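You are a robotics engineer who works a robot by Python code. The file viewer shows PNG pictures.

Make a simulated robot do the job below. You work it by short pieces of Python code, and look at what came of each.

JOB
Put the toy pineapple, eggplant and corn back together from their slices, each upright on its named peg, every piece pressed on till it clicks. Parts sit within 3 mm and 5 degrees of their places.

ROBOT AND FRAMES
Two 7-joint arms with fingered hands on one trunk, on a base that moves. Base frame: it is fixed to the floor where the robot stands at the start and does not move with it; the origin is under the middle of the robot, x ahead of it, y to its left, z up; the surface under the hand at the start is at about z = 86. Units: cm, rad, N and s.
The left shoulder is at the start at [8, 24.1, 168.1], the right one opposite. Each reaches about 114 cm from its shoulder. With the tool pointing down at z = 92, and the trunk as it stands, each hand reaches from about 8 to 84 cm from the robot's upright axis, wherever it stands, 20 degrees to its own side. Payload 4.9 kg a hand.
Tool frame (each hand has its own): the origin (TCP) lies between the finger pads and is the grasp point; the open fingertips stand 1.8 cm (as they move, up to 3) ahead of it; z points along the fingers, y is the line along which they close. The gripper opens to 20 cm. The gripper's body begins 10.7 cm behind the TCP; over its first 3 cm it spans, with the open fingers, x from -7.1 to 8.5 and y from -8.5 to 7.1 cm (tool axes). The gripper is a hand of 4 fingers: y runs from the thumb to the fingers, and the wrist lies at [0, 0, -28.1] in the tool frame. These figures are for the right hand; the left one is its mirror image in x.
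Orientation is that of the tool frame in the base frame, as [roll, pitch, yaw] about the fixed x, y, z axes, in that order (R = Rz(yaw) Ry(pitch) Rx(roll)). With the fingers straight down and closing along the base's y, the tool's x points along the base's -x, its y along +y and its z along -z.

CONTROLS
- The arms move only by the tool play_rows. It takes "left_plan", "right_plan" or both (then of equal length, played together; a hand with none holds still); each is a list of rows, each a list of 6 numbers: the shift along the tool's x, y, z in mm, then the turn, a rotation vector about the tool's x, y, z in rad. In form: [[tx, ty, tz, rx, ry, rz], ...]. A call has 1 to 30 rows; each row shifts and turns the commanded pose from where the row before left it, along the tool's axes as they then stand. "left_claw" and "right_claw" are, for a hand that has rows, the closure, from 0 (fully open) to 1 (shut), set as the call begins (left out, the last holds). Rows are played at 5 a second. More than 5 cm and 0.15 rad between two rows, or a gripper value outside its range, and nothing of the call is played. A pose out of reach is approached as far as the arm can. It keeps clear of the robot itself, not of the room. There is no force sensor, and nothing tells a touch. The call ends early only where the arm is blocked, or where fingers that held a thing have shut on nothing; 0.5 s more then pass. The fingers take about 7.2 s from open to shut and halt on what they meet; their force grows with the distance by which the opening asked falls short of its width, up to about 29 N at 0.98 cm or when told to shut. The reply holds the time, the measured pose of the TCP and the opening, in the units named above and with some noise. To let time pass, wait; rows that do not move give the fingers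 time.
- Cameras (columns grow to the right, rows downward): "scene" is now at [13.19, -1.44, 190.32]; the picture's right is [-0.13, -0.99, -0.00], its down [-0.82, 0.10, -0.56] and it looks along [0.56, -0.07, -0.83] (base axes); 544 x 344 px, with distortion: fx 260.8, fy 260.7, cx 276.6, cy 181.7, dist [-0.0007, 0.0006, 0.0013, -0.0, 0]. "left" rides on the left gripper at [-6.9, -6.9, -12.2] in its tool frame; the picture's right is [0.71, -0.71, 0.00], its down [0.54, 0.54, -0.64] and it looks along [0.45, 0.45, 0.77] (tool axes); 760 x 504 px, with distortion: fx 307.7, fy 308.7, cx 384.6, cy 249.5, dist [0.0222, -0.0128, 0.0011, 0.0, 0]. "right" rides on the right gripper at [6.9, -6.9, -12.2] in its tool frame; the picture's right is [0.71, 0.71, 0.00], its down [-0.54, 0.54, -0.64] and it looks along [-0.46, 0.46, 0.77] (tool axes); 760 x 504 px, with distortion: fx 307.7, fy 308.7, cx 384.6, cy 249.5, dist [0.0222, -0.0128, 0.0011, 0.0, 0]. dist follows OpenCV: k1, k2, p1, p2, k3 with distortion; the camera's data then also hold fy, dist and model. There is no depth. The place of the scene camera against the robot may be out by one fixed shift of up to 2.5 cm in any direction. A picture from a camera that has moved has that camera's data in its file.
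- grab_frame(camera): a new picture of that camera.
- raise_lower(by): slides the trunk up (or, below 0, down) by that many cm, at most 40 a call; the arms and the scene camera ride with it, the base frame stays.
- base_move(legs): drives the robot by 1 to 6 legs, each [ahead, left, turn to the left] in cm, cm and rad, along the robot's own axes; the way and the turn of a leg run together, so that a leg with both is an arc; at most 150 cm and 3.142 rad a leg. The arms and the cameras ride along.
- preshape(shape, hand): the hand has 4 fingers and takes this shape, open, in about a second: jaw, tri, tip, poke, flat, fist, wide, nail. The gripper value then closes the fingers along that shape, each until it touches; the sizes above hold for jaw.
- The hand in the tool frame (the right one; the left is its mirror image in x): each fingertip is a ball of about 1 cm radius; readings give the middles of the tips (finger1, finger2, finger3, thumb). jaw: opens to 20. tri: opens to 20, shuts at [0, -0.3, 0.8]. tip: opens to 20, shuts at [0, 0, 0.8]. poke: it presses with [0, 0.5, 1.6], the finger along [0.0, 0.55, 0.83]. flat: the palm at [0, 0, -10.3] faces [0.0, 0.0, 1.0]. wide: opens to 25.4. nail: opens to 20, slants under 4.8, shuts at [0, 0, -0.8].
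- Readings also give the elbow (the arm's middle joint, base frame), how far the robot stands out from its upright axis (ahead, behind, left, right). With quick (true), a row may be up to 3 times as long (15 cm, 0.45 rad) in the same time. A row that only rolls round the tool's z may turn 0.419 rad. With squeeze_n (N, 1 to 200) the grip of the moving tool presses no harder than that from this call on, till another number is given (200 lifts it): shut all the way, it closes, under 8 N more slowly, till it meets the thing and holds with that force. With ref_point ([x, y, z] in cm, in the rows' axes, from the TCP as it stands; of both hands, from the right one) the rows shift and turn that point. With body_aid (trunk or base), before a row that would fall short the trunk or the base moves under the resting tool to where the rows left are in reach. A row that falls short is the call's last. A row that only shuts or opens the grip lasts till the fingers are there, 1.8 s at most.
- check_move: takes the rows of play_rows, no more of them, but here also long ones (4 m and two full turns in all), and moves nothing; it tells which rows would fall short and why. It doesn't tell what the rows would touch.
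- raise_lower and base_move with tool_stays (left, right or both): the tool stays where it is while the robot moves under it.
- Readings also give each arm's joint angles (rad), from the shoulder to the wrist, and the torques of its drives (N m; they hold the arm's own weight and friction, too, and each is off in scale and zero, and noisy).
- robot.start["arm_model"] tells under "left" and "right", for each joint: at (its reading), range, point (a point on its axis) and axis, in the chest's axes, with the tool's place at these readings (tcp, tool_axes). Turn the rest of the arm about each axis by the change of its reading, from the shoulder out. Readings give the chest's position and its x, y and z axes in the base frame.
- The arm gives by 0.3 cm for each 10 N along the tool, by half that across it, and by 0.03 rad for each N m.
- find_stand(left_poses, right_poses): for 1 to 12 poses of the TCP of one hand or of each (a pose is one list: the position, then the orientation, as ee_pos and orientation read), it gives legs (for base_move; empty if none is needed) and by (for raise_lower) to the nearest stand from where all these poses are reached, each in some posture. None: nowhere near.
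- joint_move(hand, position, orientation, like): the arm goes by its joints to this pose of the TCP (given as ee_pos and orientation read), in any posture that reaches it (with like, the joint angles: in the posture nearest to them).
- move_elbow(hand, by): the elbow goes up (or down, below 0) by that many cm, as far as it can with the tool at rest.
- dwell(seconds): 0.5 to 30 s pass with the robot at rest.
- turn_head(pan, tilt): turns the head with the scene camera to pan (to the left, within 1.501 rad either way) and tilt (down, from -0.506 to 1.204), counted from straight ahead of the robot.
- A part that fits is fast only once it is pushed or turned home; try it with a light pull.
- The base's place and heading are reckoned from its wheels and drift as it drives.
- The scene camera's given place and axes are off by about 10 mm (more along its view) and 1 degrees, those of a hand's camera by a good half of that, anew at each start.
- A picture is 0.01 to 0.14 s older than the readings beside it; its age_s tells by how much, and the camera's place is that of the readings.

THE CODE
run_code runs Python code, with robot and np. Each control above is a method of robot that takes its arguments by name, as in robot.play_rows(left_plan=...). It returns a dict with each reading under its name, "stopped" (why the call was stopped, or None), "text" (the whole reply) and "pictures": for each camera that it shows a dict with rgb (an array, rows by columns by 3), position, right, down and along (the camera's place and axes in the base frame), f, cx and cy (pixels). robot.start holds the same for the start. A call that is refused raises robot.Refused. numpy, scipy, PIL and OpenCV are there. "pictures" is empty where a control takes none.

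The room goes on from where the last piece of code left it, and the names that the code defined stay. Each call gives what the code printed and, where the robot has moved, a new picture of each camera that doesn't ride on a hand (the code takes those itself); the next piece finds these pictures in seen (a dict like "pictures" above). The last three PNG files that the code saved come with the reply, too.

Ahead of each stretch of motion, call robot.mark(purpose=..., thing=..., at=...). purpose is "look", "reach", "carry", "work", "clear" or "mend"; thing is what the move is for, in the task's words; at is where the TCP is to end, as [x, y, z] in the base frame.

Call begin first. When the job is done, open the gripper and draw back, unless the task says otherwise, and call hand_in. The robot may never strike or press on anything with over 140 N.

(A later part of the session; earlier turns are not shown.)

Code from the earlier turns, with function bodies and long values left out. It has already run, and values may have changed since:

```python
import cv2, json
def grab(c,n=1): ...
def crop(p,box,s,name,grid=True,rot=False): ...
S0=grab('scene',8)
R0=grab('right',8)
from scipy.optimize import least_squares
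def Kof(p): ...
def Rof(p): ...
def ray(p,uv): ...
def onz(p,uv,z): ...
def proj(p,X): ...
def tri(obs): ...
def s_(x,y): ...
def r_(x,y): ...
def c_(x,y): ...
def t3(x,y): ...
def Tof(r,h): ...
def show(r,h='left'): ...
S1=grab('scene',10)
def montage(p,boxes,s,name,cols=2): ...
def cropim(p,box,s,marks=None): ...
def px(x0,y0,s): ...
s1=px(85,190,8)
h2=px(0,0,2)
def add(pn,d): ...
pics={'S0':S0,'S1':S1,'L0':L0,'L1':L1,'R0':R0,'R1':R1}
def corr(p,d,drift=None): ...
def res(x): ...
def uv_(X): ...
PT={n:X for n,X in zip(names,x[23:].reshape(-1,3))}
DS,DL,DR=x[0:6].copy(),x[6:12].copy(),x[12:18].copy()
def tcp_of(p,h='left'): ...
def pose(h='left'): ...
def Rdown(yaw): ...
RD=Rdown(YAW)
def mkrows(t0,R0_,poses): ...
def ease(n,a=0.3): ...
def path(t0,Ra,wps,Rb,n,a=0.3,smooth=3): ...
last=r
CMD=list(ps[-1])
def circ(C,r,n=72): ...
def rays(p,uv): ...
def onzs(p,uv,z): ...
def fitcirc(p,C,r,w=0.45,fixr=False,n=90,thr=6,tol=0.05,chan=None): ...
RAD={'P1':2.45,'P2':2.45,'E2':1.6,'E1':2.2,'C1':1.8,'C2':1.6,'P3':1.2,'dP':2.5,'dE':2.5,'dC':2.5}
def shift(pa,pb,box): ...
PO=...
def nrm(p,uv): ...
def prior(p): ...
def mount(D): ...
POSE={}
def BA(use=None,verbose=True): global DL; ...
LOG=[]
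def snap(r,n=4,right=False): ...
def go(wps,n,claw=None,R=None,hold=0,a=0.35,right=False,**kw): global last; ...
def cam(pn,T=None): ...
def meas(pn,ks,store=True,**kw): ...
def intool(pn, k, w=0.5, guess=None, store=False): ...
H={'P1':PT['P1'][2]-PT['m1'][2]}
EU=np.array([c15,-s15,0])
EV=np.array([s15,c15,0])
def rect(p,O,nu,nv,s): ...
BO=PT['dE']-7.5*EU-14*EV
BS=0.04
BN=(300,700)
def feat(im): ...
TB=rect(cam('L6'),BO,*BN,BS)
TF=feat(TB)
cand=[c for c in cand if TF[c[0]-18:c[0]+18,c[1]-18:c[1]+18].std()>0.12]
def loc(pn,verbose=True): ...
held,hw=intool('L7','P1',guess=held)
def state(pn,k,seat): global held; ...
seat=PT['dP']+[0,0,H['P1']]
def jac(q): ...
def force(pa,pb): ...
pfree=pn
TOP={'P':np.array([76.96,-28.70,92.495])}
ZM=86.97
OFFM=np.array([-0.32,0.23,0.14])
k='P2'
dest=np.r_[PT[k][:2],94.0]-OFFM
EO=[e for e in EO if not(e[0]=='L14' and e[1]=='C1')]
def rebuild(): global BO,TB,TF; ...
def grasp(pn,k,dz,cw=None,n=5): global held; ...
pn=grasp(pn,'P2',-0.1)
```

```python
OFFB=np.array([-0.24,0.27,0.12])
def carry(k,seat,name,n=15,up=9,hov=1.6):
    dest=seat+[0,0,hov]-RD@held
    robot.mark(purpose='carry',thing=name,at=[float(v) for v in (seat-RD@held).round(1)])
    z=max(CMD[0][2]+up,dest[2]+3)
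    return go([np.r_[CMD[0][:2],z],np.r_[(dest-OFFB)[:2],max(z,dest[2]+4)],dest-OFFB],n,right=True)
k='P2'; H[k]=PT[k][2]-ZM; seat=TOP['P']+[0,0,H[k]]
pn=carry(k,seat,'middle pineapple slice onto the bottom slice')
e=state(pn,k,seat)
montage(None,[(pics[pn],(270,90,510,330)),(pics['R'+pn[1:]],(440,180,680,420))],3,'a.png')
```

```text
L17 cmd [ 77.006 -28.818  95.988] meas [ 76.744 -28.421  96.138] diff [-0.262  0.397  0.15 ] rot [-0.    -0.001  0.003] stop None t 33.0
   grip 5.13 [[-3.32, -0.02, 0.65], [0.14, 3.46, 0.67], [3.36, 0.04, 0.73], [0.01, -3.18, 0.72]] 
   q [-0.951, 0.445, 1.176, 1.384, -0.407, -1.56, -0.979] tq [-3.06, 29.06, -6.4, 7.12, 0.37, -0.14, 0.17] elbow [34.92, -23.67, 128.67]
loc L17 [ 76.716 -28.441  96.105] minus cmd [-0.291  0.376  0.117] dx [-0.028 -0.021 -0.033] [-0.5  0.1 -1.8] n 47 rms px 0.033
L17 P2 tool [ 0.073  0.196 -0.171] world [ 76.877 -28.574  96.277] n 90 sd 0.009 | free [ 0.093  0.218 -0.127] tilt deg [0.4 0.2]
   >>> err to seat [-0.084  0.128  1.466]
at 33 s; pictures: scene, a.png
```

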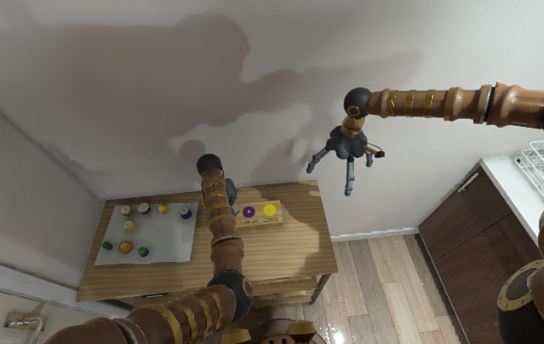

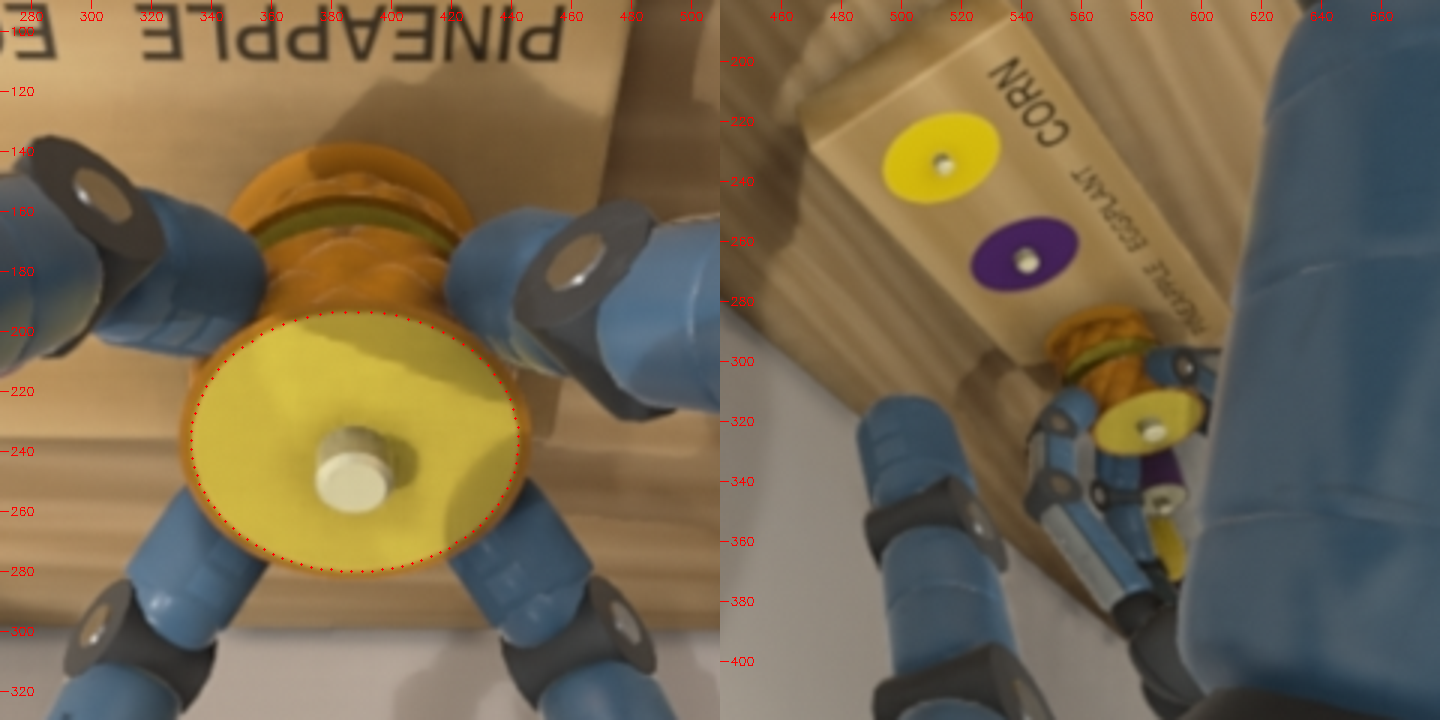

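```python
def fit_on(pn,k,seat,e,name,st=None,press=0.85,pull=0.3):
    st=st or state
    pfree=pn; off=POSE[pn][0][2]-CMD[0][2]
    robot.mark(purpose='work',thing='press on the '+name,at=[float(v) for v in (POSE[pn][0]-e).round(1)])
    d=np.r_[e[:2]*0.8,e[2]]
    pn=go([CMD[0]-[d[0],d[1],0.4],CMD[0]-d-[0,0,0.1]],4)
    e=st(pn,k,seat); force(pfree,pn)
    if e[2]>0.25: print('NOT DOWN'); return pn,False
    pn=go([CMD[0]-[0,0,press-0.1]],3)
    e1=st(pn,k,seat); force(pfree,pn); defl=POSE[pn][0][2]-CMD[0][2]-off; print('deflection',defl)
    if defl<0.5: print('LIGHT PRESS'); return pn,False
    zt=POSE[pn][0][2]-off+0.05
    robot.mark(purpose='work',thing='light pull on the '+name,at=[float(v) for v in POSE[pn][0].round(1)])
    pn=go([np.r_[CMD[0][:2],zt+pull]],3,right=True)
    e2=st(pn,k,seat); force(pfree,pn); print('rise',e2[2]-e1[2],'deflection',POSE[pn][0][2]-CMD[0][2]-off)
    return pn,e2[2]-e1[2]<0.08
pn,ok=fit_on(pn,k,seat,e,'middle pineapple slice'); print(ok)
cropim(pics[pn],(270,90,510,330),4).save('a.png')
```

```text
L18 cmd [ 77.073 -28.92   94.421] meas [ 76.768 -28.455  94.717] diff [-0.305  0.465  0.296] rot [0.001 0.003 0.003] stop None t 34.0
   grip 5.11 [[-3.34, -0.05, 0.67], [0.01, 3.57, 0.66], [3.36, 0.04, 0.73], [0.01, -3.18, 0.72]] 
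   q [-0.929, 0.45, 1.166, 1.337, -0.41, -1.527, -0.974] tq [-3.45, 30.22, -6.95, 5.89, 0.9, 1.78, 0.18] elbow [35.62, -23.73, 128.68]
loc L18 [ 76.787 -28.539  94.817] minus cmd [-0.286  0.381  0.396] dx [ 0.019 -0.084  0.1  ] [-1.1  0.3 -1.9] n 44 rms px 0.05
L18 P2 tool [ 0.072  0.211 -0.147] world [ 76.955 -28.685  94.964] n 90 sd 0.005 | free [ 0.076  0.214 -0.138] tilt deg [0.2 0.2]
   >>> err to seat [-0.006  0.017  0.153]
   force on hand (chest axes) [-7.1  1.2  7.2]
L19 cmd [ 77.073 -28.92   93.671] meas [ 76.791 -28.547  94.689] diff [-0.282  0.373  1.017] rot [0.001 0.001 0.003] stop None t 34.8
   grip 5.14 [[-3.28, 0.04, 0.73], [0.01, 3.57, 0.66], [3.46, 0.03, 0.56], [0.01, -3.18, 0.72]] 
   q [-0.92, 0.452, 1.161, 1.326, -0.412, -1.522, -0.974] tq [-4.7, 19.89, -3.24, 1.35, 1.16, 1.62, 0.29] elbow [35.67, -23.96, 128.7]
loc L19 [ 76.761 -28.564  94.746] minus cmd [-0.312  0.355  1.074] dx [-0.03  -0.018  0.057] [-0.9  0.3 -0.7] n 43 rms px 0.023
L19 P2 tool [ 0.073  0.187 -0.21 ] world [ 76.919 -28.689  94.955] n 90 sd 0.005 | free [ 0.077  0.19  -0.203] tilt deg [0.1 0.2]
   >>> err to seat [-0.042  0.013  0.145]
   force on hand (chest axes) [-6.3  0.4 23. ]
deflection 0.9568468290159444
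L20 cmd [ 77.073 -28.92   94.978] meas [ 76.963 -28.521  94.935] diff [-0.11   0.399 -0.044] rot [0.    0.002 0.002] stop None t 35.9
   grip 5.14 [[-3.28, 0.04, 0.73], [0.01, 3.57, 0.66], [3.4, -0.03, 0.7], [0.01, -3.18, 0.72]] 
   q [-0.929, 0.447, 1.159, 1.342, -0.407, -1.532, -0.97] tq [-4.74, 33.99, -7.41, 8.63, 0.61, -0.01, 0.18] elbow [35.7, -23.39, 128.38]
loc L20 [ 76.736 -28.564  94.827] minus cmd [-0.337  0.355 -0.151] dx [-0.227 -0.044 -0.108] [ 0.2 -0.   5.7] n 44 rms px 0.049
L20 P2 tool [ 0.089  0.192 -0.136] world [ 76.911 -28.685  94.962] n 90 sd 0.005 | free [ 0.096  0.197 -0.123] tilt deg [0.1 0.3]
   >>> err to seat [-0.05   0.017  0.152]
   force on hand (chest axes) [-0.6  1.6 -5.4]
rise 0.007277023501814028 deflection -0.26857005538289513
True
at 36 s; pictures: scene, a.png
```

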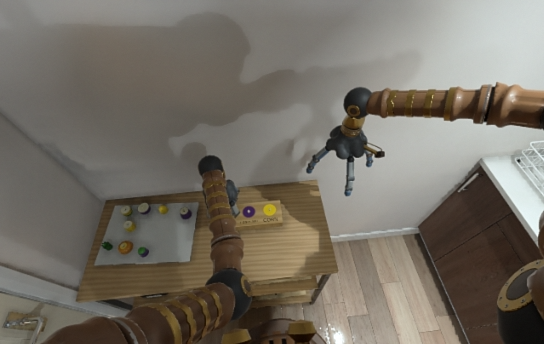

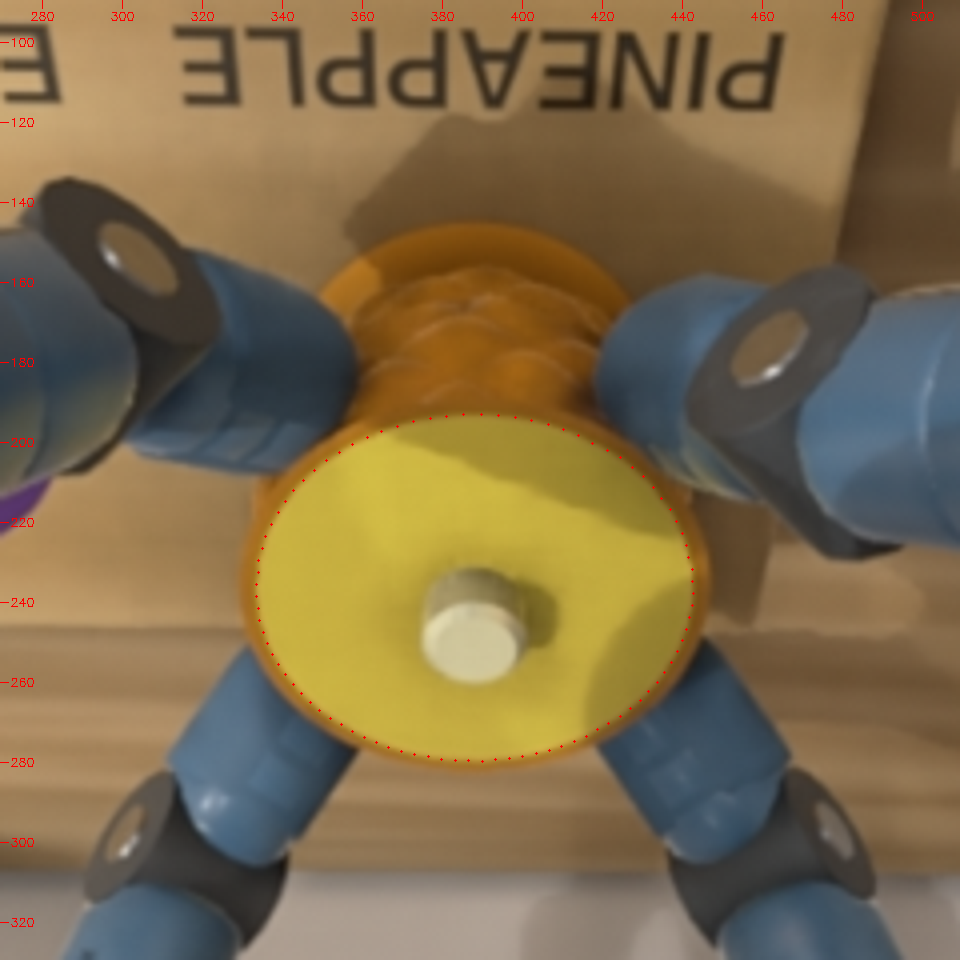

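```python
import inspect
def loc(pn,verbose=True):
    t0,Ra=prior(pics[pn]); mt,mR=mount(DL); T=(t0+BSH[:3],cv2.Rodrigues(BSH[3:])[0]@Ra)
    for it in range(2):
        p=cam(pn,T); F=feat(rect(p,BO,*BN,BS)); Xs=[];Us=[]
        for i,j in cand:
            m=cv2.matchTemplate(F[i-30:i+30,j-30:j+30],TF[i-18:i+18,j-18:j+18],cv2.TM_CCOEFF_NORMED); a,b=np.unravel_index(m.argmax(),m.shape)
            if m.max()<0.85 or min(a,b)==0 or max(a,b)==24: continue
            sub=lambda l,c,r:0.5*(l-r)/(l-2*c+r)
            di=a-12+sub(*m[a-1:a+2,b]); dj=b-12+sub(*m[a,b-1:b+2])
            Xs.append(BO+BS*(i*EU+j*EV)); Us.append(proj(p,BO+BS*((i+di)*EU+(j+dj)*EV))[0])
        if len(Xs)<3: print('loc: too few'); POSE[pn]=T; return T
        Xs=np.array(Xs); n=nrm(p,Us)
        def f(x):
            R=cv2.Rodrigues(x[3:])[0]@Ra; c=(Xs-(t0+x[:3]+R@mt))@(R@mR)
            return np.r_[((c[:,:2]/c[:,2:]-n[:,:2])*308/0.15).ravel(),(x-BSH)/[.3,.3,.1,.0015,.0015,.01],R[:2,2]/0.0012]
        z=least_squares(f,BSH.copy(),loss='soft_l1',x_scale=[1,1,1,.01,.01,.01]); T=(t0+z.x[:3],cv2.Rodrigues(z.x[3:])[0]@Ra)
    POSE[pn]=T; cm=[l for l in LOG if l[0]==pn][0][1]; BSH[[0,1,5]]=0.5*BSH[[0,1,5]]+0.5*z.x[[0,1,5]]
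    if verbose: print('loc',pn,T[0],'minus cmd',T[0]-cm,'dx',z.x[:3],(z.x[3:]*1000).round(1),'n',len(Xs),'rms px',round(z.fun[:-8].std()*0.15,3))
    return T
BSH=np.array([-0.15,0,0,0,0,0.004])
def release(name,claw,back=0.3):
    robot.mark(purpose='clear',thing=name,at=[float(v) for v in (CMD[0]+OFFB+[0,0,4]).round(1)])
    w0=last['left_grip_width']
    pn=go([CMD[0]+[0,0,-back]],1,claw=claw,hold=2)
    assert last['left_grip_width']>w0+0.9
    return pn
pn=release('middle pineapple slice',0.65)
e=state(pn,'P2',seat); TOP['P']=seat+e
k='P3'
robot.mark(purpose='reach',thing='top pineapple slice',at=[79.3,14.5,88.8])
OFFM=np.array([-0.2,0.33,0.15])
dest=np.r_[PT[k][:2],96.0]-OFFM
pn=go([CMD[0]+[0,0,7],dest+[0,0,5],dest],16)
c,cw=intool(pn,k)
cropim(pics[pn],(0,0,760,504),2).save('a.png')
```

```text
L21 cmd [ 77.073 -28.92   94.678] meas [ 77.023 -28.507  94.82 ] diff [-0.05   0.413  0.141] rot [-0.001 -0.001  0.003] stop None t 36.9
   grip 6.83 [[-4.21, -0.02, 0.8], [0.0, 4.37, 0.78], [4.28, 0.02, 0.75], [-0.01, -4.28, 0.86]] 
   q [-0.927, 0.447, 1.159, 1.339, -0.405, -1.527, -0.97] tq [-3.37, 30.49, -6.39, 7.44, 0.33, -0.04, 0.24] elbow [35.52, -23.62, 128.5]
loc L21 [ 76.774 -28.583  94.803] minus cmd [-0.299  0.337  0.125] dx [-0.249 -0.076 -0.017] [0.5 0.5 6.4] n 43 rms px 0.023
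L21 P2 tool [ 0.082  0.171 -0.139] world [ 76.931 -28.688  94.942] n 90 sd 0.005 | free [ 0.08   0.167 -0.146] tilt deg [-0.1 -0. ]
   >>> err to seat [-0.029  0.014  0.132]
L22 cmd [79.491 14.211 95.85 ] meas [79.424 14.432 95.971] diff [-0.067  0.222  0.121] rot [0.002 0.001 0.001] stop None t 41.2
   grip 7.15 [[-4.5, -0.01, 0.77], [0.01, 4.53, 0.77], [4.55, -0.02, 0.84], [0.01, -4.42, 0.84]] 
   q [-0.124, 0.483, 1.133, 1.318, -0.433, -1.538, -1.744] tq [-2.55, 32.92, -7.76, 6.65, 0.14, -0.19, 0.14] elbow [46.0, -10.49, 129.53]
L22 P3 tool [-0.087 -0.14   6.494] world [79.27  14.521 89.478] n 90 sd 0.007 | free [-0.101 -0.154  6.451] tilt deg [-0.5 -0.1]
at 41 s; pictures: scene, a.png
```

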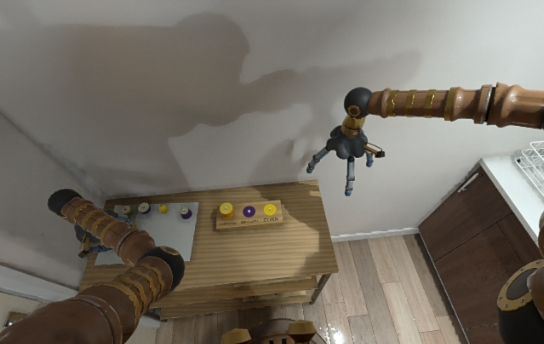

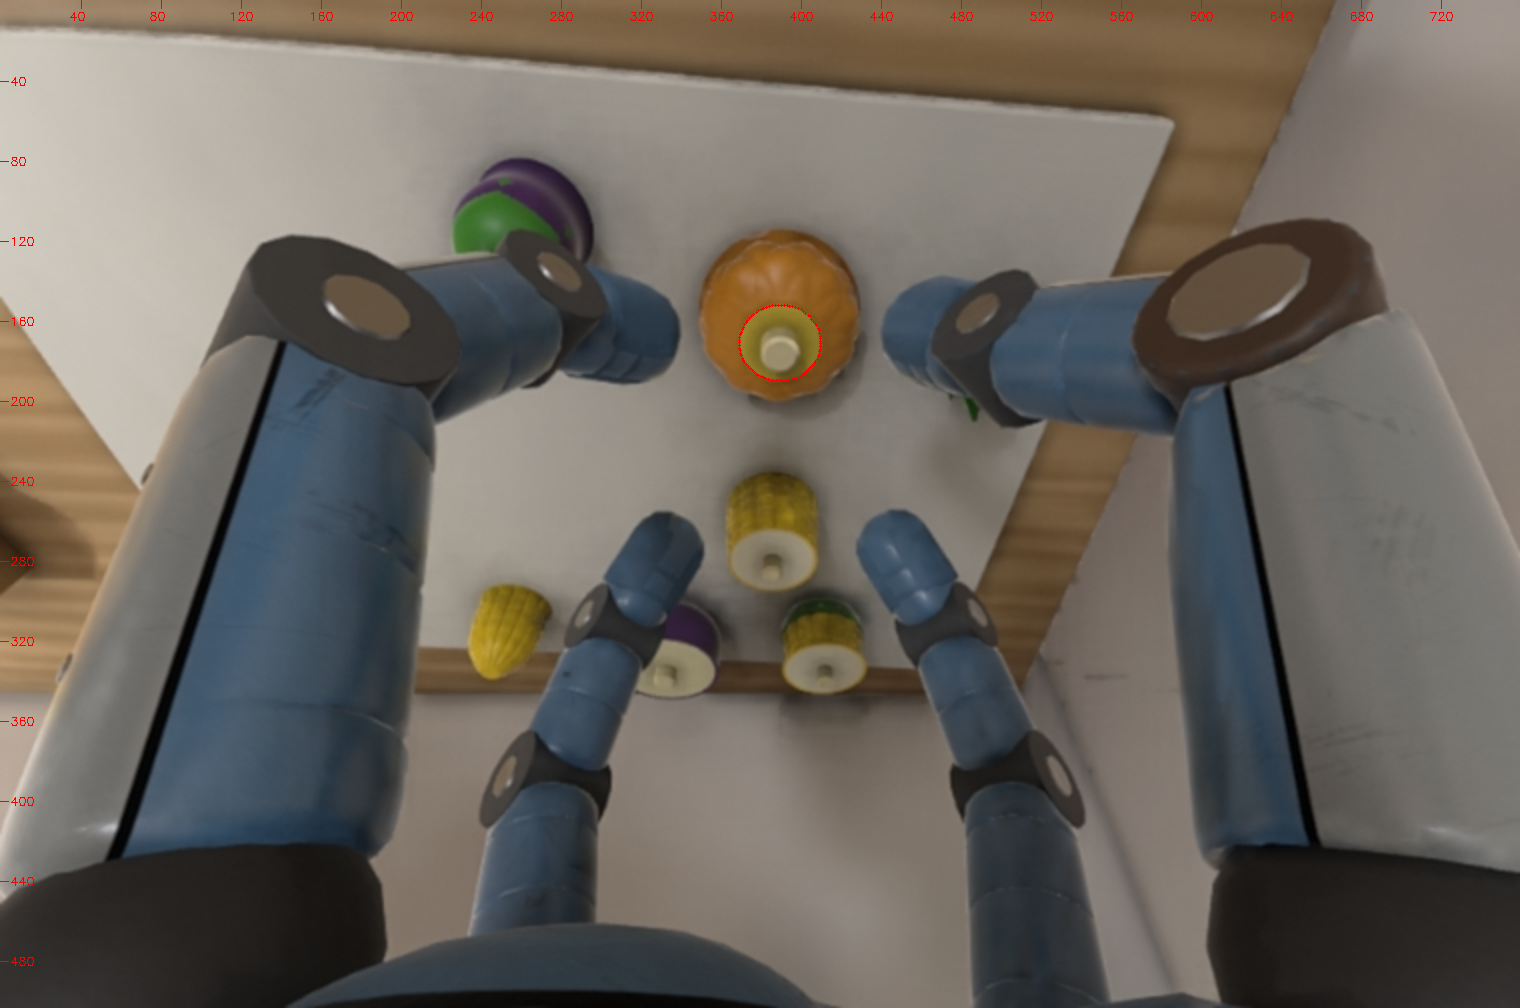

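```python
meas(pn,['P3','C2','C1']); PO.append((pn,'m4',np.array(h2(1175,125))))
BA(); rebuild()
lines=[(cam(pn),[h2(1075,745),h2(1168,962)]),(corr(R0,DR),[r_(512,1105),h2(829,850)]),(corr(S1,DS),[s1(60,10),s1(140,88)]),(corr(S0,DS),[t3(495,45),t3(590,305)])]
A=[];b=[]
for p,uvs in lines:
    for uv in uvs:
        o,d=ray(p,uv); n=np.array([-d[1],d[0]]); n/=np.linalg.norm(n); A.append(n); b.append(n@o[:2])
xy=np.linalg.lstsq(np.array(A),np.array(b),rcond=None)[0]; print('corner',uv_(xy),np.array(A)@xy-b)
print('table corner',uv_(onz(cam(pn),h2(1022,692),86)),uv_(onz(cam(pn),h2(1330,5),86)))
for k_ in ['P3','C1','C2','E1','E2']: print(k_,uv_(PT[k_]))
```

```text
L22 P3 [79.357 14.499 89.293] d [ 0.066 -0.042  0.   ] 1.31 90 0.007
L22 C2 [87.953 11.931 90.1  ] d [0.103 0.131 0.   ] 1.633 90 0.016
L22 C1 [95.831 12.396 90.07 ] d [ 0.158 -0.011  0.   ] 1.815 71 0.024
  res L2 m4 [-0.168  1.308]
cost 47.14091186671386 859 DL [-0.106  0.276  0.89  -0.001 -0.009  0.001] sd [0.032 0.077 0.097 0.001 0.001 0.001] [ 1.032 -0.006]
  L1 [ 78.206 -27.141 113.209] [-0.001 -0.006 -0.013  0.     0.    -0.001]
  L14 [83.536 -1.548 94.053] [-0.02  -0.041 -0.088 -0.     0.001 -0.001]
  L15 [83.387 -1.69  89.102] [-0.021  0.012  0.037  0.    -0.     0.   ]
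  L2 [ 73.772  -4.088 112.682] [-0.019 -0.008  0.039 -0.001 -0.001  0.001]
  L22 [79.41  14.444 95.919] [-0.014  0.011 -0.052  0.     0.001 -0.   ]
  L3 [73.726 -4.37  93.603] [-0.002  0.049  0.005  0.001 -0.002 -0.   ]
  L4 [74.026 -4.481 89.505] [ 0.015 -0.03  -0.006  0.    -0.    -0.   ]
  L6 [ 76.83  -28.452  96.989] [ 0.017  0.002  0.072 -0.001  0.     0.   ]
  L7 [ 76.652 -28.456  94.119] [ 0.057  0.014 -0.007 -0.     0.     0.   ]
  C1 [95.725 12.408 90.053] 1.801
  C2 [87.868 11.956 90.1  ] 1.628
  E1 [93.865  5.042 90.07 ] 2.346
  E2 [ 85.426 -11.388  90.285] 1.726
  P1 [74.017 -4.392 89.242] 2.617
  P2 [83.366 -1.667 89.29 ] 2.602
  P3 [79.3   14.521 89.315] 1.301
  dC [ 72.135 -45.999  90.231] 2.793
  dE [ 74.5   -37.345  90.232] 2.788
  dP [ 76.868 -28.686  90.232] 2.791
  m1 [ 89.598 -17.784  86.67 ] 0
  m2 [64.241 -8.787 86.671] 0
  m3 [102.257  18.205  86.671] 0
  m4 [76.877 27.081 86.672] 0
corner [98.947 52.031] [-0.037 -0.331 -0.223  0.23   0.126 -0.167 -0.261  0.662]
table corner [97.432 49.358] [64.595 49.395]
P3 [72.901 34.42 ]
C1 [89.317 36.6  ]
C2 [81.841 34.144]
E1 [89.414 29.004]
E2 [85.483 10.956]
at 41 s; pictures: none, as the robot has not moved
```

```python
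ZM=86.89
pn=grasp(pn,'P3',-0.42,cw=PT['P3'],n=6)
```

```text
L23 cmd [79.381 14.289 88.826] meas [79.305 14.603 89.062] diff [-0.077  0.315  0.236] rot [0.    0.003 0.001] stop None t 42.8
   grip 7.15 [[-4.5, -0.01, 0.77], [0.01, 4.53, 0.77], [4.55, -0.02, 0.84], [0.01, -4.42, 0.84]] 
   q [-0.042, 0.496, 1.126, 1.11, -0.452, -1.36, -1.728] tq [-3.54, 33.54, -7.36, 7.13, 0.3, 0.06, 0.17] elbow [46.69, -8.74, 129.71]
L23 P3 tool [-0.105  0.052 -0.33 ] world [79.241 14.505 89.392] n 84 sd 0.008 | free [-0.131  0.026 -0.377] tilt deg [-0.5 -0.2]
L24 cmd [79.381 14.289 88.826] meas [79.322 14.592 89.063] diff [-0.059  0.304  0.237] rot [0.001 0.002 0.001] stop None t 44.4
   grip 4.79 [[-3.3, 0.11, 0.69], [0.11, 3.27, 0.83], [3.22, 0.01, 0.63], [-0.09, -3.13, 0.74]] 
   q [-0.042, 0.496, 1.126, 1.11, -0.452, -1.36, -1.728] tq [-3.67, 34.21, -6.51, 6.57, 0.19, -0.04, 0.11] elbow [46.69, -8.74, 129.71]
L24 P3 tool [-0.     0.081 -0.42 ] world [79.364 14.521 89.483] n 88 sd 0.009 | free [-0.016  0.063 -0.451] tilt deg [-0.7  0.3]
at 44 s; pictures: scene, a.png
```

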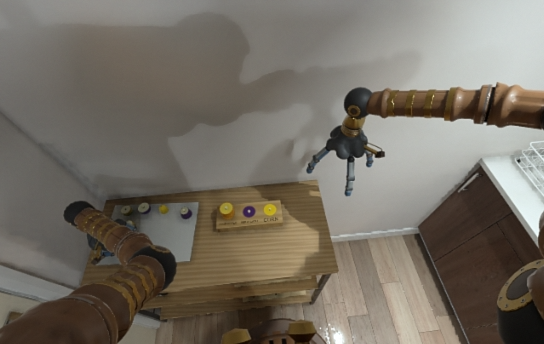

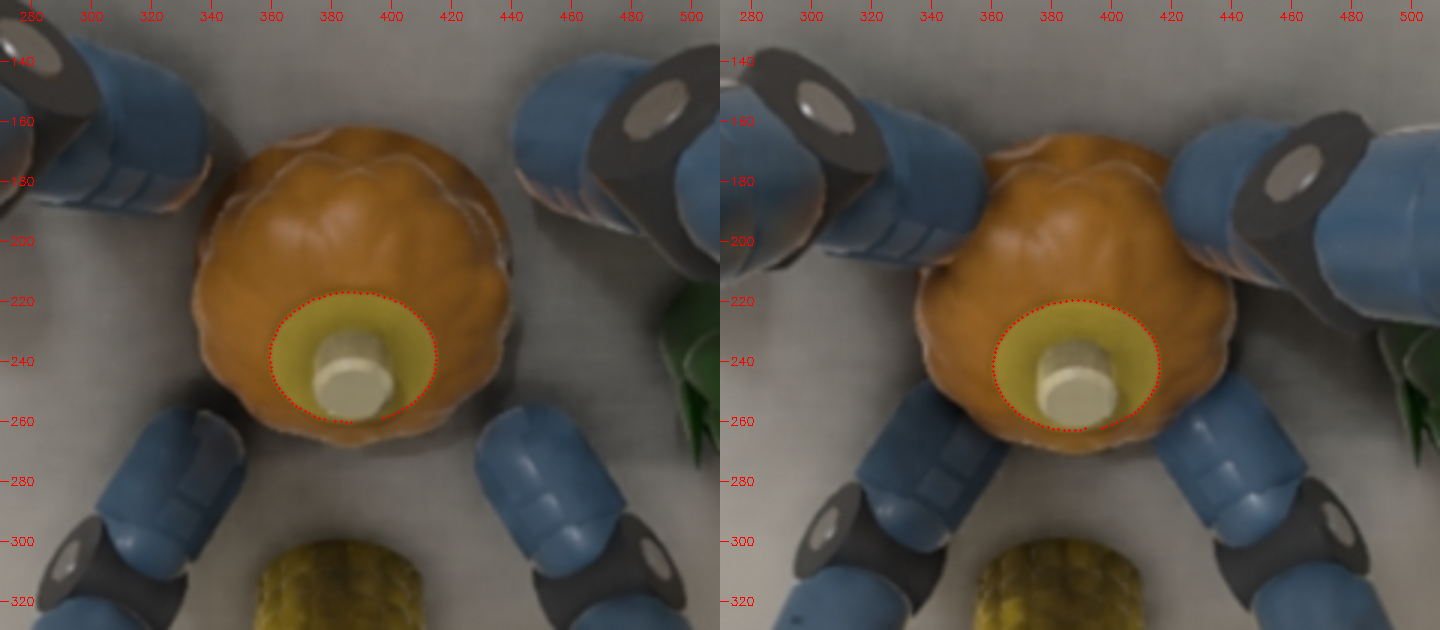

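```python
k='P3'; H[k]=PT[k][2]-ZM; seat=np.array([76.90,-28.685,TOP['P'][2]+H[k]])
OFFB=np.array([-0.36,0.33,0.12])
pn=carry(k,seat,'top pineapple slice onto the middle slice',n=18,up=12)
e=state(pn,k,seat)
montage(None,[(pics[pn],(270,70,510,310)),(pics['R'+pn[1:]],(440,180,680,420))],3,'a.png')
```

```text
L25 cmd [ 77.219 -28.944  98.427] meas [ 77.153 -28.866  98.587] diff [-0.066  0.079  0.16 ] rot [0.001 0.002 0.001] stop None t 49.1
   grip 4.79 [[-3.29, 0.03, 0.6], [-0.02, 3.31, 0.84], [3.22, 0.01, 0.63], [-0.09, -3.13, 0.74]] 
   q [-0.944, 0.461, 1.154, 1.422, -0.419, -1.614, -0.983] tq [-3.74, 30.6, -7.35, 7.26, 0.3, -0.08, 0.03] elbow [35.44, -24.66, 128.97]
loc L25 [ 76.972 -28.881  98.587] minus cmd [-0.247  0.063  0.16 ] dx [-0.181 -0.016 -0.   ] [-0.2 -1.3  6.1] n 49 rms px 0.023
L25 P3 tool [-0.035  0.048 -0.455] world [ 76.967 -28.941  99.042] n 90 sd 0.008 | free [-0.041  0.039 -0.47 ] tilt deg [-0.6  0.5]
   >>> err to seat [ 0.067 -0.256  1.675]
at 49 s; pictures: scene, a.png
```

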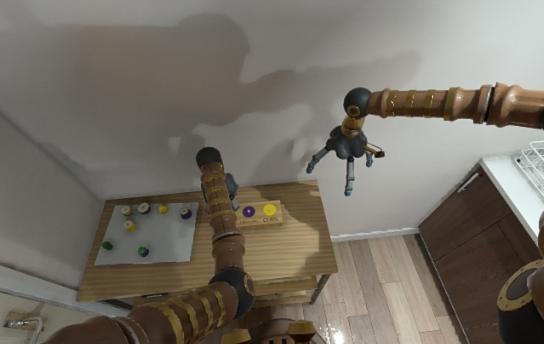

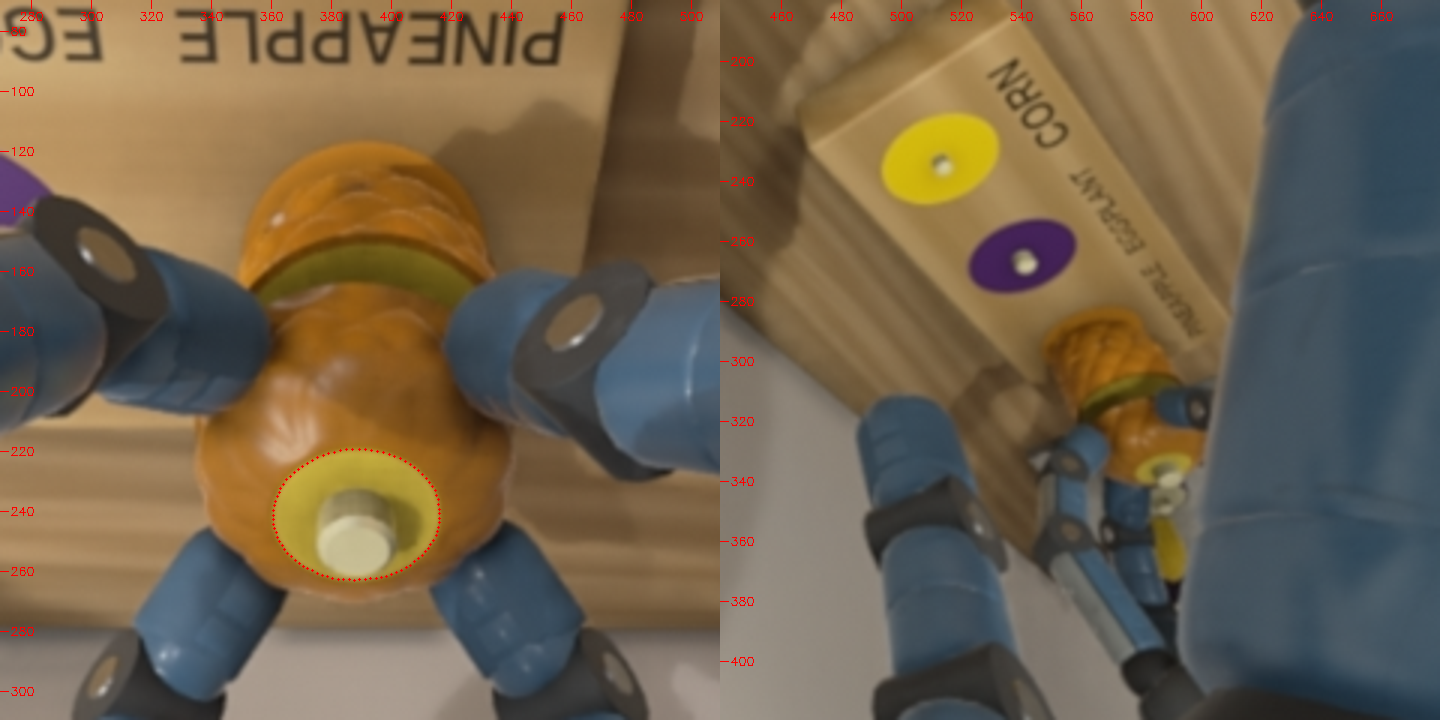

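```python
def trim(pn,k,seat,e,st=None,z=1.15):
    st=st or state
    if np.hypot(*e[:2])>0.12:
        pn=go([CMD[0]-[e[0],e[1],max(e[2]-z,0)]],2); e=st(pn,k,seat)
    return pn,e
pn,e=trim(pn,k,seat,e)
assert np.hypot(*e[:2])<0.15
pn,ok=fit_on(pn,k,seat,e,'top pineapple slice',pull=0.22); print(ok)
cropim(pics[pn],(270,90,510,330),4).save('a.png')
```

```text
L26 cmd [ 77.152 -28.688  97.902] meas [ 76.957 -28.45   98.169] diff [-0.195  0.238  0.266] rot [0.002 0.002 0.002] stop None t 49.8
   grip 4.79 [[-3.29, 0.03, 0.6], [-0.02, 3.31, 0.84], [3.22, 0.01, 0.63], [-0.09, -3.13, 0.74]] 
   q [-0.948, 0.452, 1.157, 1.422, -0.412, -1.609, -0.983] tq [-3.23, 31.19, -6.57, 7.4, 0.28, 0.01, 0.12] elbow [35.61, -24.29, 128.46]
loc L26 [ 76.784 -28.54   98.158] minus cmd [-0.368  0.148  0.256] dx [-0.173 -0.09  -0.01 ] [-0.8 -1.3  5.9] n 49 rms px 0.021
L26 P3 tool [-0.034  0.049 -0.454] world [ 76.78  -28.6    98.612] n 90 sd 0.009 | free [-0.043  0.037 -0.472] tilt deg [-0.7  0.5]
   >>> err to seat [-0.12   0.085  1.244]
L27 cmd [ 77.249 -28.756  96.558] meas [ 77.143 -28.578  96.982] diff [-0.105  0.178  0.424] rot [0.003 0.002 0.   ] stop None t 50.9
   grip 4.79 [[-3.29, 0.03, 0.6], [-0.02, 3.31, 0.84], [3.22, 0.01, 0.63], [-0.09, -3.13, 0.74]] 
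   q [-0.93, 0.454, 1.15, 1.384, -0.412, -1.58, -0.977] tq [-3.03, 30.27, -7.32, 6.46, 0.53, 0.64, 0.11] elbow [35.55, -24.01, 128.68]
loc L27 [ 76.903 -28.599  96.988] minus cmd [-0.345  0.157  0.43 ] dx [-0.24  -0.021  0.006] [-1.7 -1.1  6.8] n 52 rms px 0.28
L27 P3 tool [-0.041  0.059 -0.47 ] world [ 76.898 -28.672  97.457] n 90 sd 0.006 | free [-0.049  0.05  -0.485] tilt deg [-0.4  0.2]
   >>> err to seat [-0.002  0.013  0.09 ]
   force on hand (chest axes) [-2.4  0.6  3.6]
L28 cmd [ 77.249 -28.756  95.808] meas [ 77.176 -28.551  96.891] diff [-0.073  0.205  1.083] rot [0.002 0.001 0.001] stop None t 51.6
   grip 4.82 [[-3.29, 0.03, 0.6], [0.01, 3.3, 0.7], [3.22, 0.01, 0.63], [-0.09, -3.13, 0.74]] 
   q [-0.934, 0.466, 1.171, 1.377, -0.426, -1.569, -0.99] tq [-1.92, 20.85, -3.07, 2.13, 0.53, 1.68, 0.07] elbow [35.63, -24.29, 128.89]
loc L28 [ 76.898 -28.584  96.862] minus cmd [-0.35   0.173  1.054] dx [-0.277 -0.033 -0.029] [-1.4 -0.7  6. ] n 52 rms px 0.882
L28 P3 tool [-0.038  0.063 -0.525] world [ 76.897 -28.657  97.388] n 90 sd 0.007 | free [-0.057  0.043 -0.561] tilt deg [-0.6  0.1]
   >>> err to seat [-0.003  0.028  0.02 ]
   force on hand (chest axes) [-5.8 -1.9 21.8]
deflection 0.798233126265913
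L29 cmd [ 77.249 -28.756  96.876] meas [ 77.055 -28.568  96.976] diff [-0.194  0.188  0.099] rot [ 0.003  0.004 -0.001] stop None t 52.4
   grip 4.79 [[-3.29, 0.03, 0.6], [0.15, 3.23, 0.79], [3.22, 0.01, 0.63], [-0.09, -3.13, 0.74]] 
   q [-0.941, 0.461, 1.169, 1.391, -0.421, -1.581, -0.99] tq [-1.61, 30.15, -6.85, 8.52, -0.39, 0.05, 0.17] elbow [35.63, -24.12, 128.52]
loc L29 [ 76.885 -28.567  96.943] minus cmd [-0.363  0.189  0.067] dx [-0.17   0.001 -0.033] [-2.2 -2.2  6.5] n 52 rms px 0.362
L29 P3 tool [-0.049  0.06  -0.481] world [ 76.874 -28.644  97.424] n 90 sd 0.006 | free [-0.053  0.054 -0.491] tilt deg [-0.3  0.3]
   >>> err to seat [-0.026  0.041  0.057]
   force on hand (chest axes) [ 0.3 -2.2 -2.1]
rise 0.03645187481882317 deflection -0.1891723402252552
True
at 52 s; pictures: scene, a.png
```

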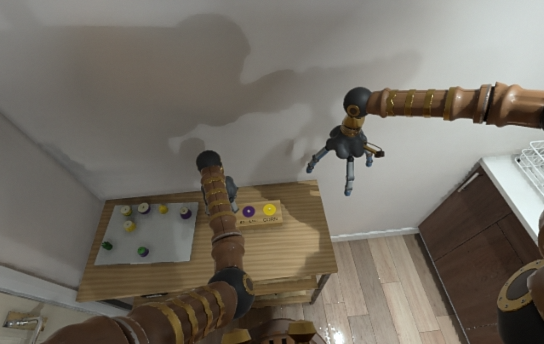

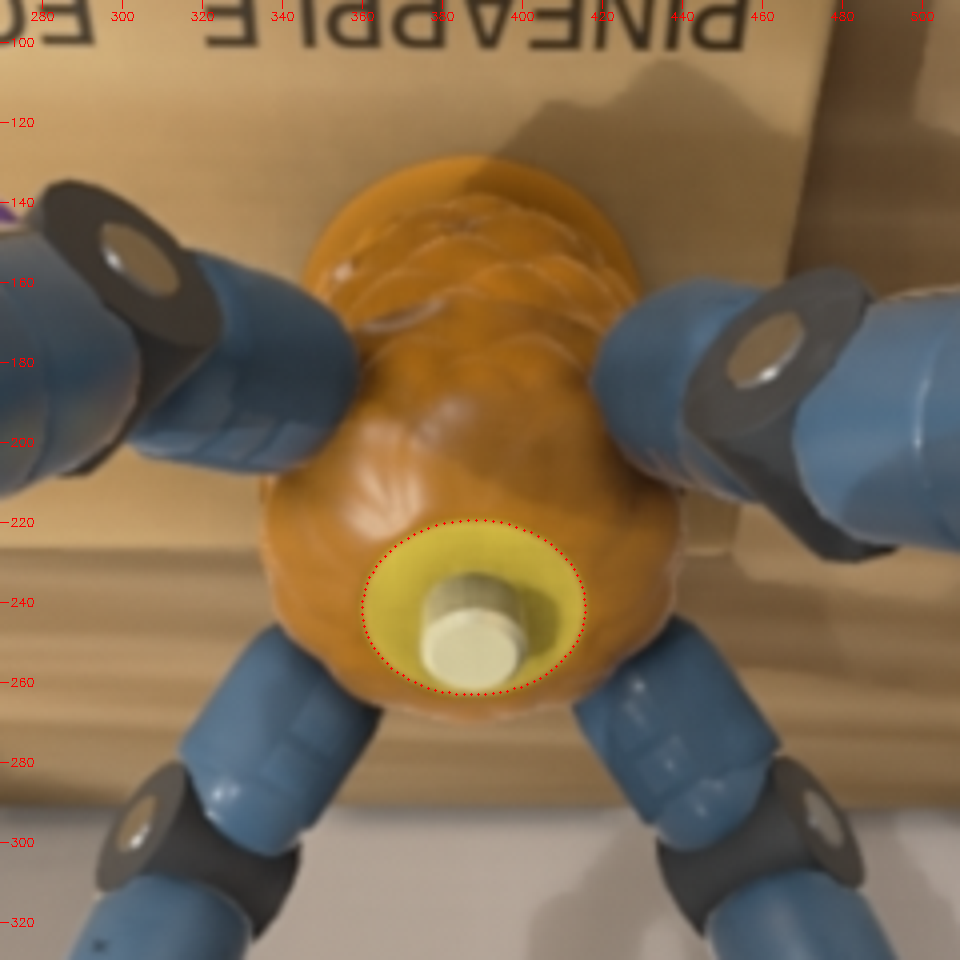

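```python
cand=[c for c in cand if c[1]>75]
pn=release('top pineapple slice',0.67,back=0.2)
e=state(pn,'P3',seat); TOP['P']=seat+e
robot.mark(purpose='reach',thing='pineapple crown',at=[82.1,21.1,89.0])
OFFM=np.array([-0.08,0.27,0.17])
dest=np.array([82.1,21.1,96.0])-OFFM
pn=go([CMD[0]+[0,0,7],dest+[0,0,6],dest],17)
cropim(pics[pn],(0,0,760,504),2).save('a.png'); cropim(pics[pn],(330,100,450,220),9).save('b.png')
```

```text
L30 cmd [ 77.249 -28.756  96.676] meas [ 77.222 -28.355  96.895] diff [-0.026  0.401  0.219] rot [0.001 0.001 0.001] stop None t 53.6
   grip 6.8 [[-4.49, 0.07, 0.78], [0.04, 4.37, 0.8], [4.21, -0.01, 0.77], [0.01, -4.18, 0.77]] 
   q [-0.937, 0.459, 1.169, 1.389, -0.421, -1.576, -0.991] tq [-3.5, 30.8, -7.61, 7.04, 0.16, 0.04, 0.16] elbow [35.49, -24.18, 128.84]
loc L30 [ 76.987 -28.3    96.886] minus cmd [-0.261  0.456  0.21 ] dx [-0.235  0.055 -0.009] [-0.4 -0.6  7.5] n 47 rms px 0.021
L30 P3 tool [-0.285  0.254 -0.533] world [ 76.871 -28.664  97.418] n 90 sd 0.006 | free [-0.293  0.245 -0.548] tilt deg [-0.3  0.1]
   >>> err to seat [-0.029  0.021  0.051]
Traceback (most recent call last):
  File "code35", line 8, in <module>
    pn=go([CMD[0]+[0,0,7],dest+[0,0,6],dest],17)
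  File "code16", line 17, in go
    r=robot.play_rows(left_plan=rows,**kw); last=r
Refused: row 7 steps farther than a row can; nothing moved
at 54 s; pictures: scene
```

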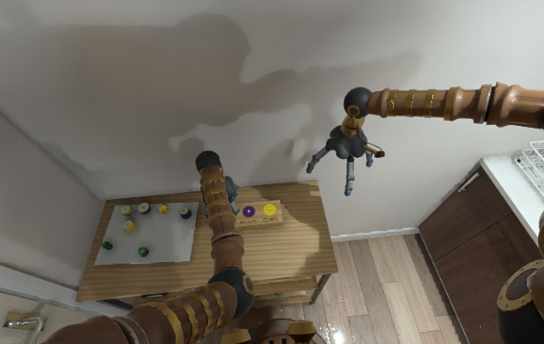

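```python
pn=go([CMD[0]+[0,0,7],dest+[0,0,6],dest],20)
cropim(pics[pn],(0,0,760,504),2).save('a.png'); cropim(pics[pn],(330,100,450,220),9).save('b.png')
```

```text
L31 cmd [82.18 20.83 95.83] meas [82.121 21.19  95.913] diff [-0.059  0.36   0.083] rot [0.001 0.002 0.001] stop None t 58.8
   grip 6.66 [[-4.34, -0.05, 0.8], [0.08, 4.26, 0.89], [4.31, 0.04, 0.79], [0.01, -4.18, 0.77]] 
   q [0.117, 0.595, 1.052, 1.127, -0.51, -1.464, -1.822] tq [-2.78, 40.66, -8.37, 6.71, 0.18, 0.08, 0.19] elbow [50.82, -5.76, 132.02]
at 59 s; pictures: scene, a.png, b.png
```

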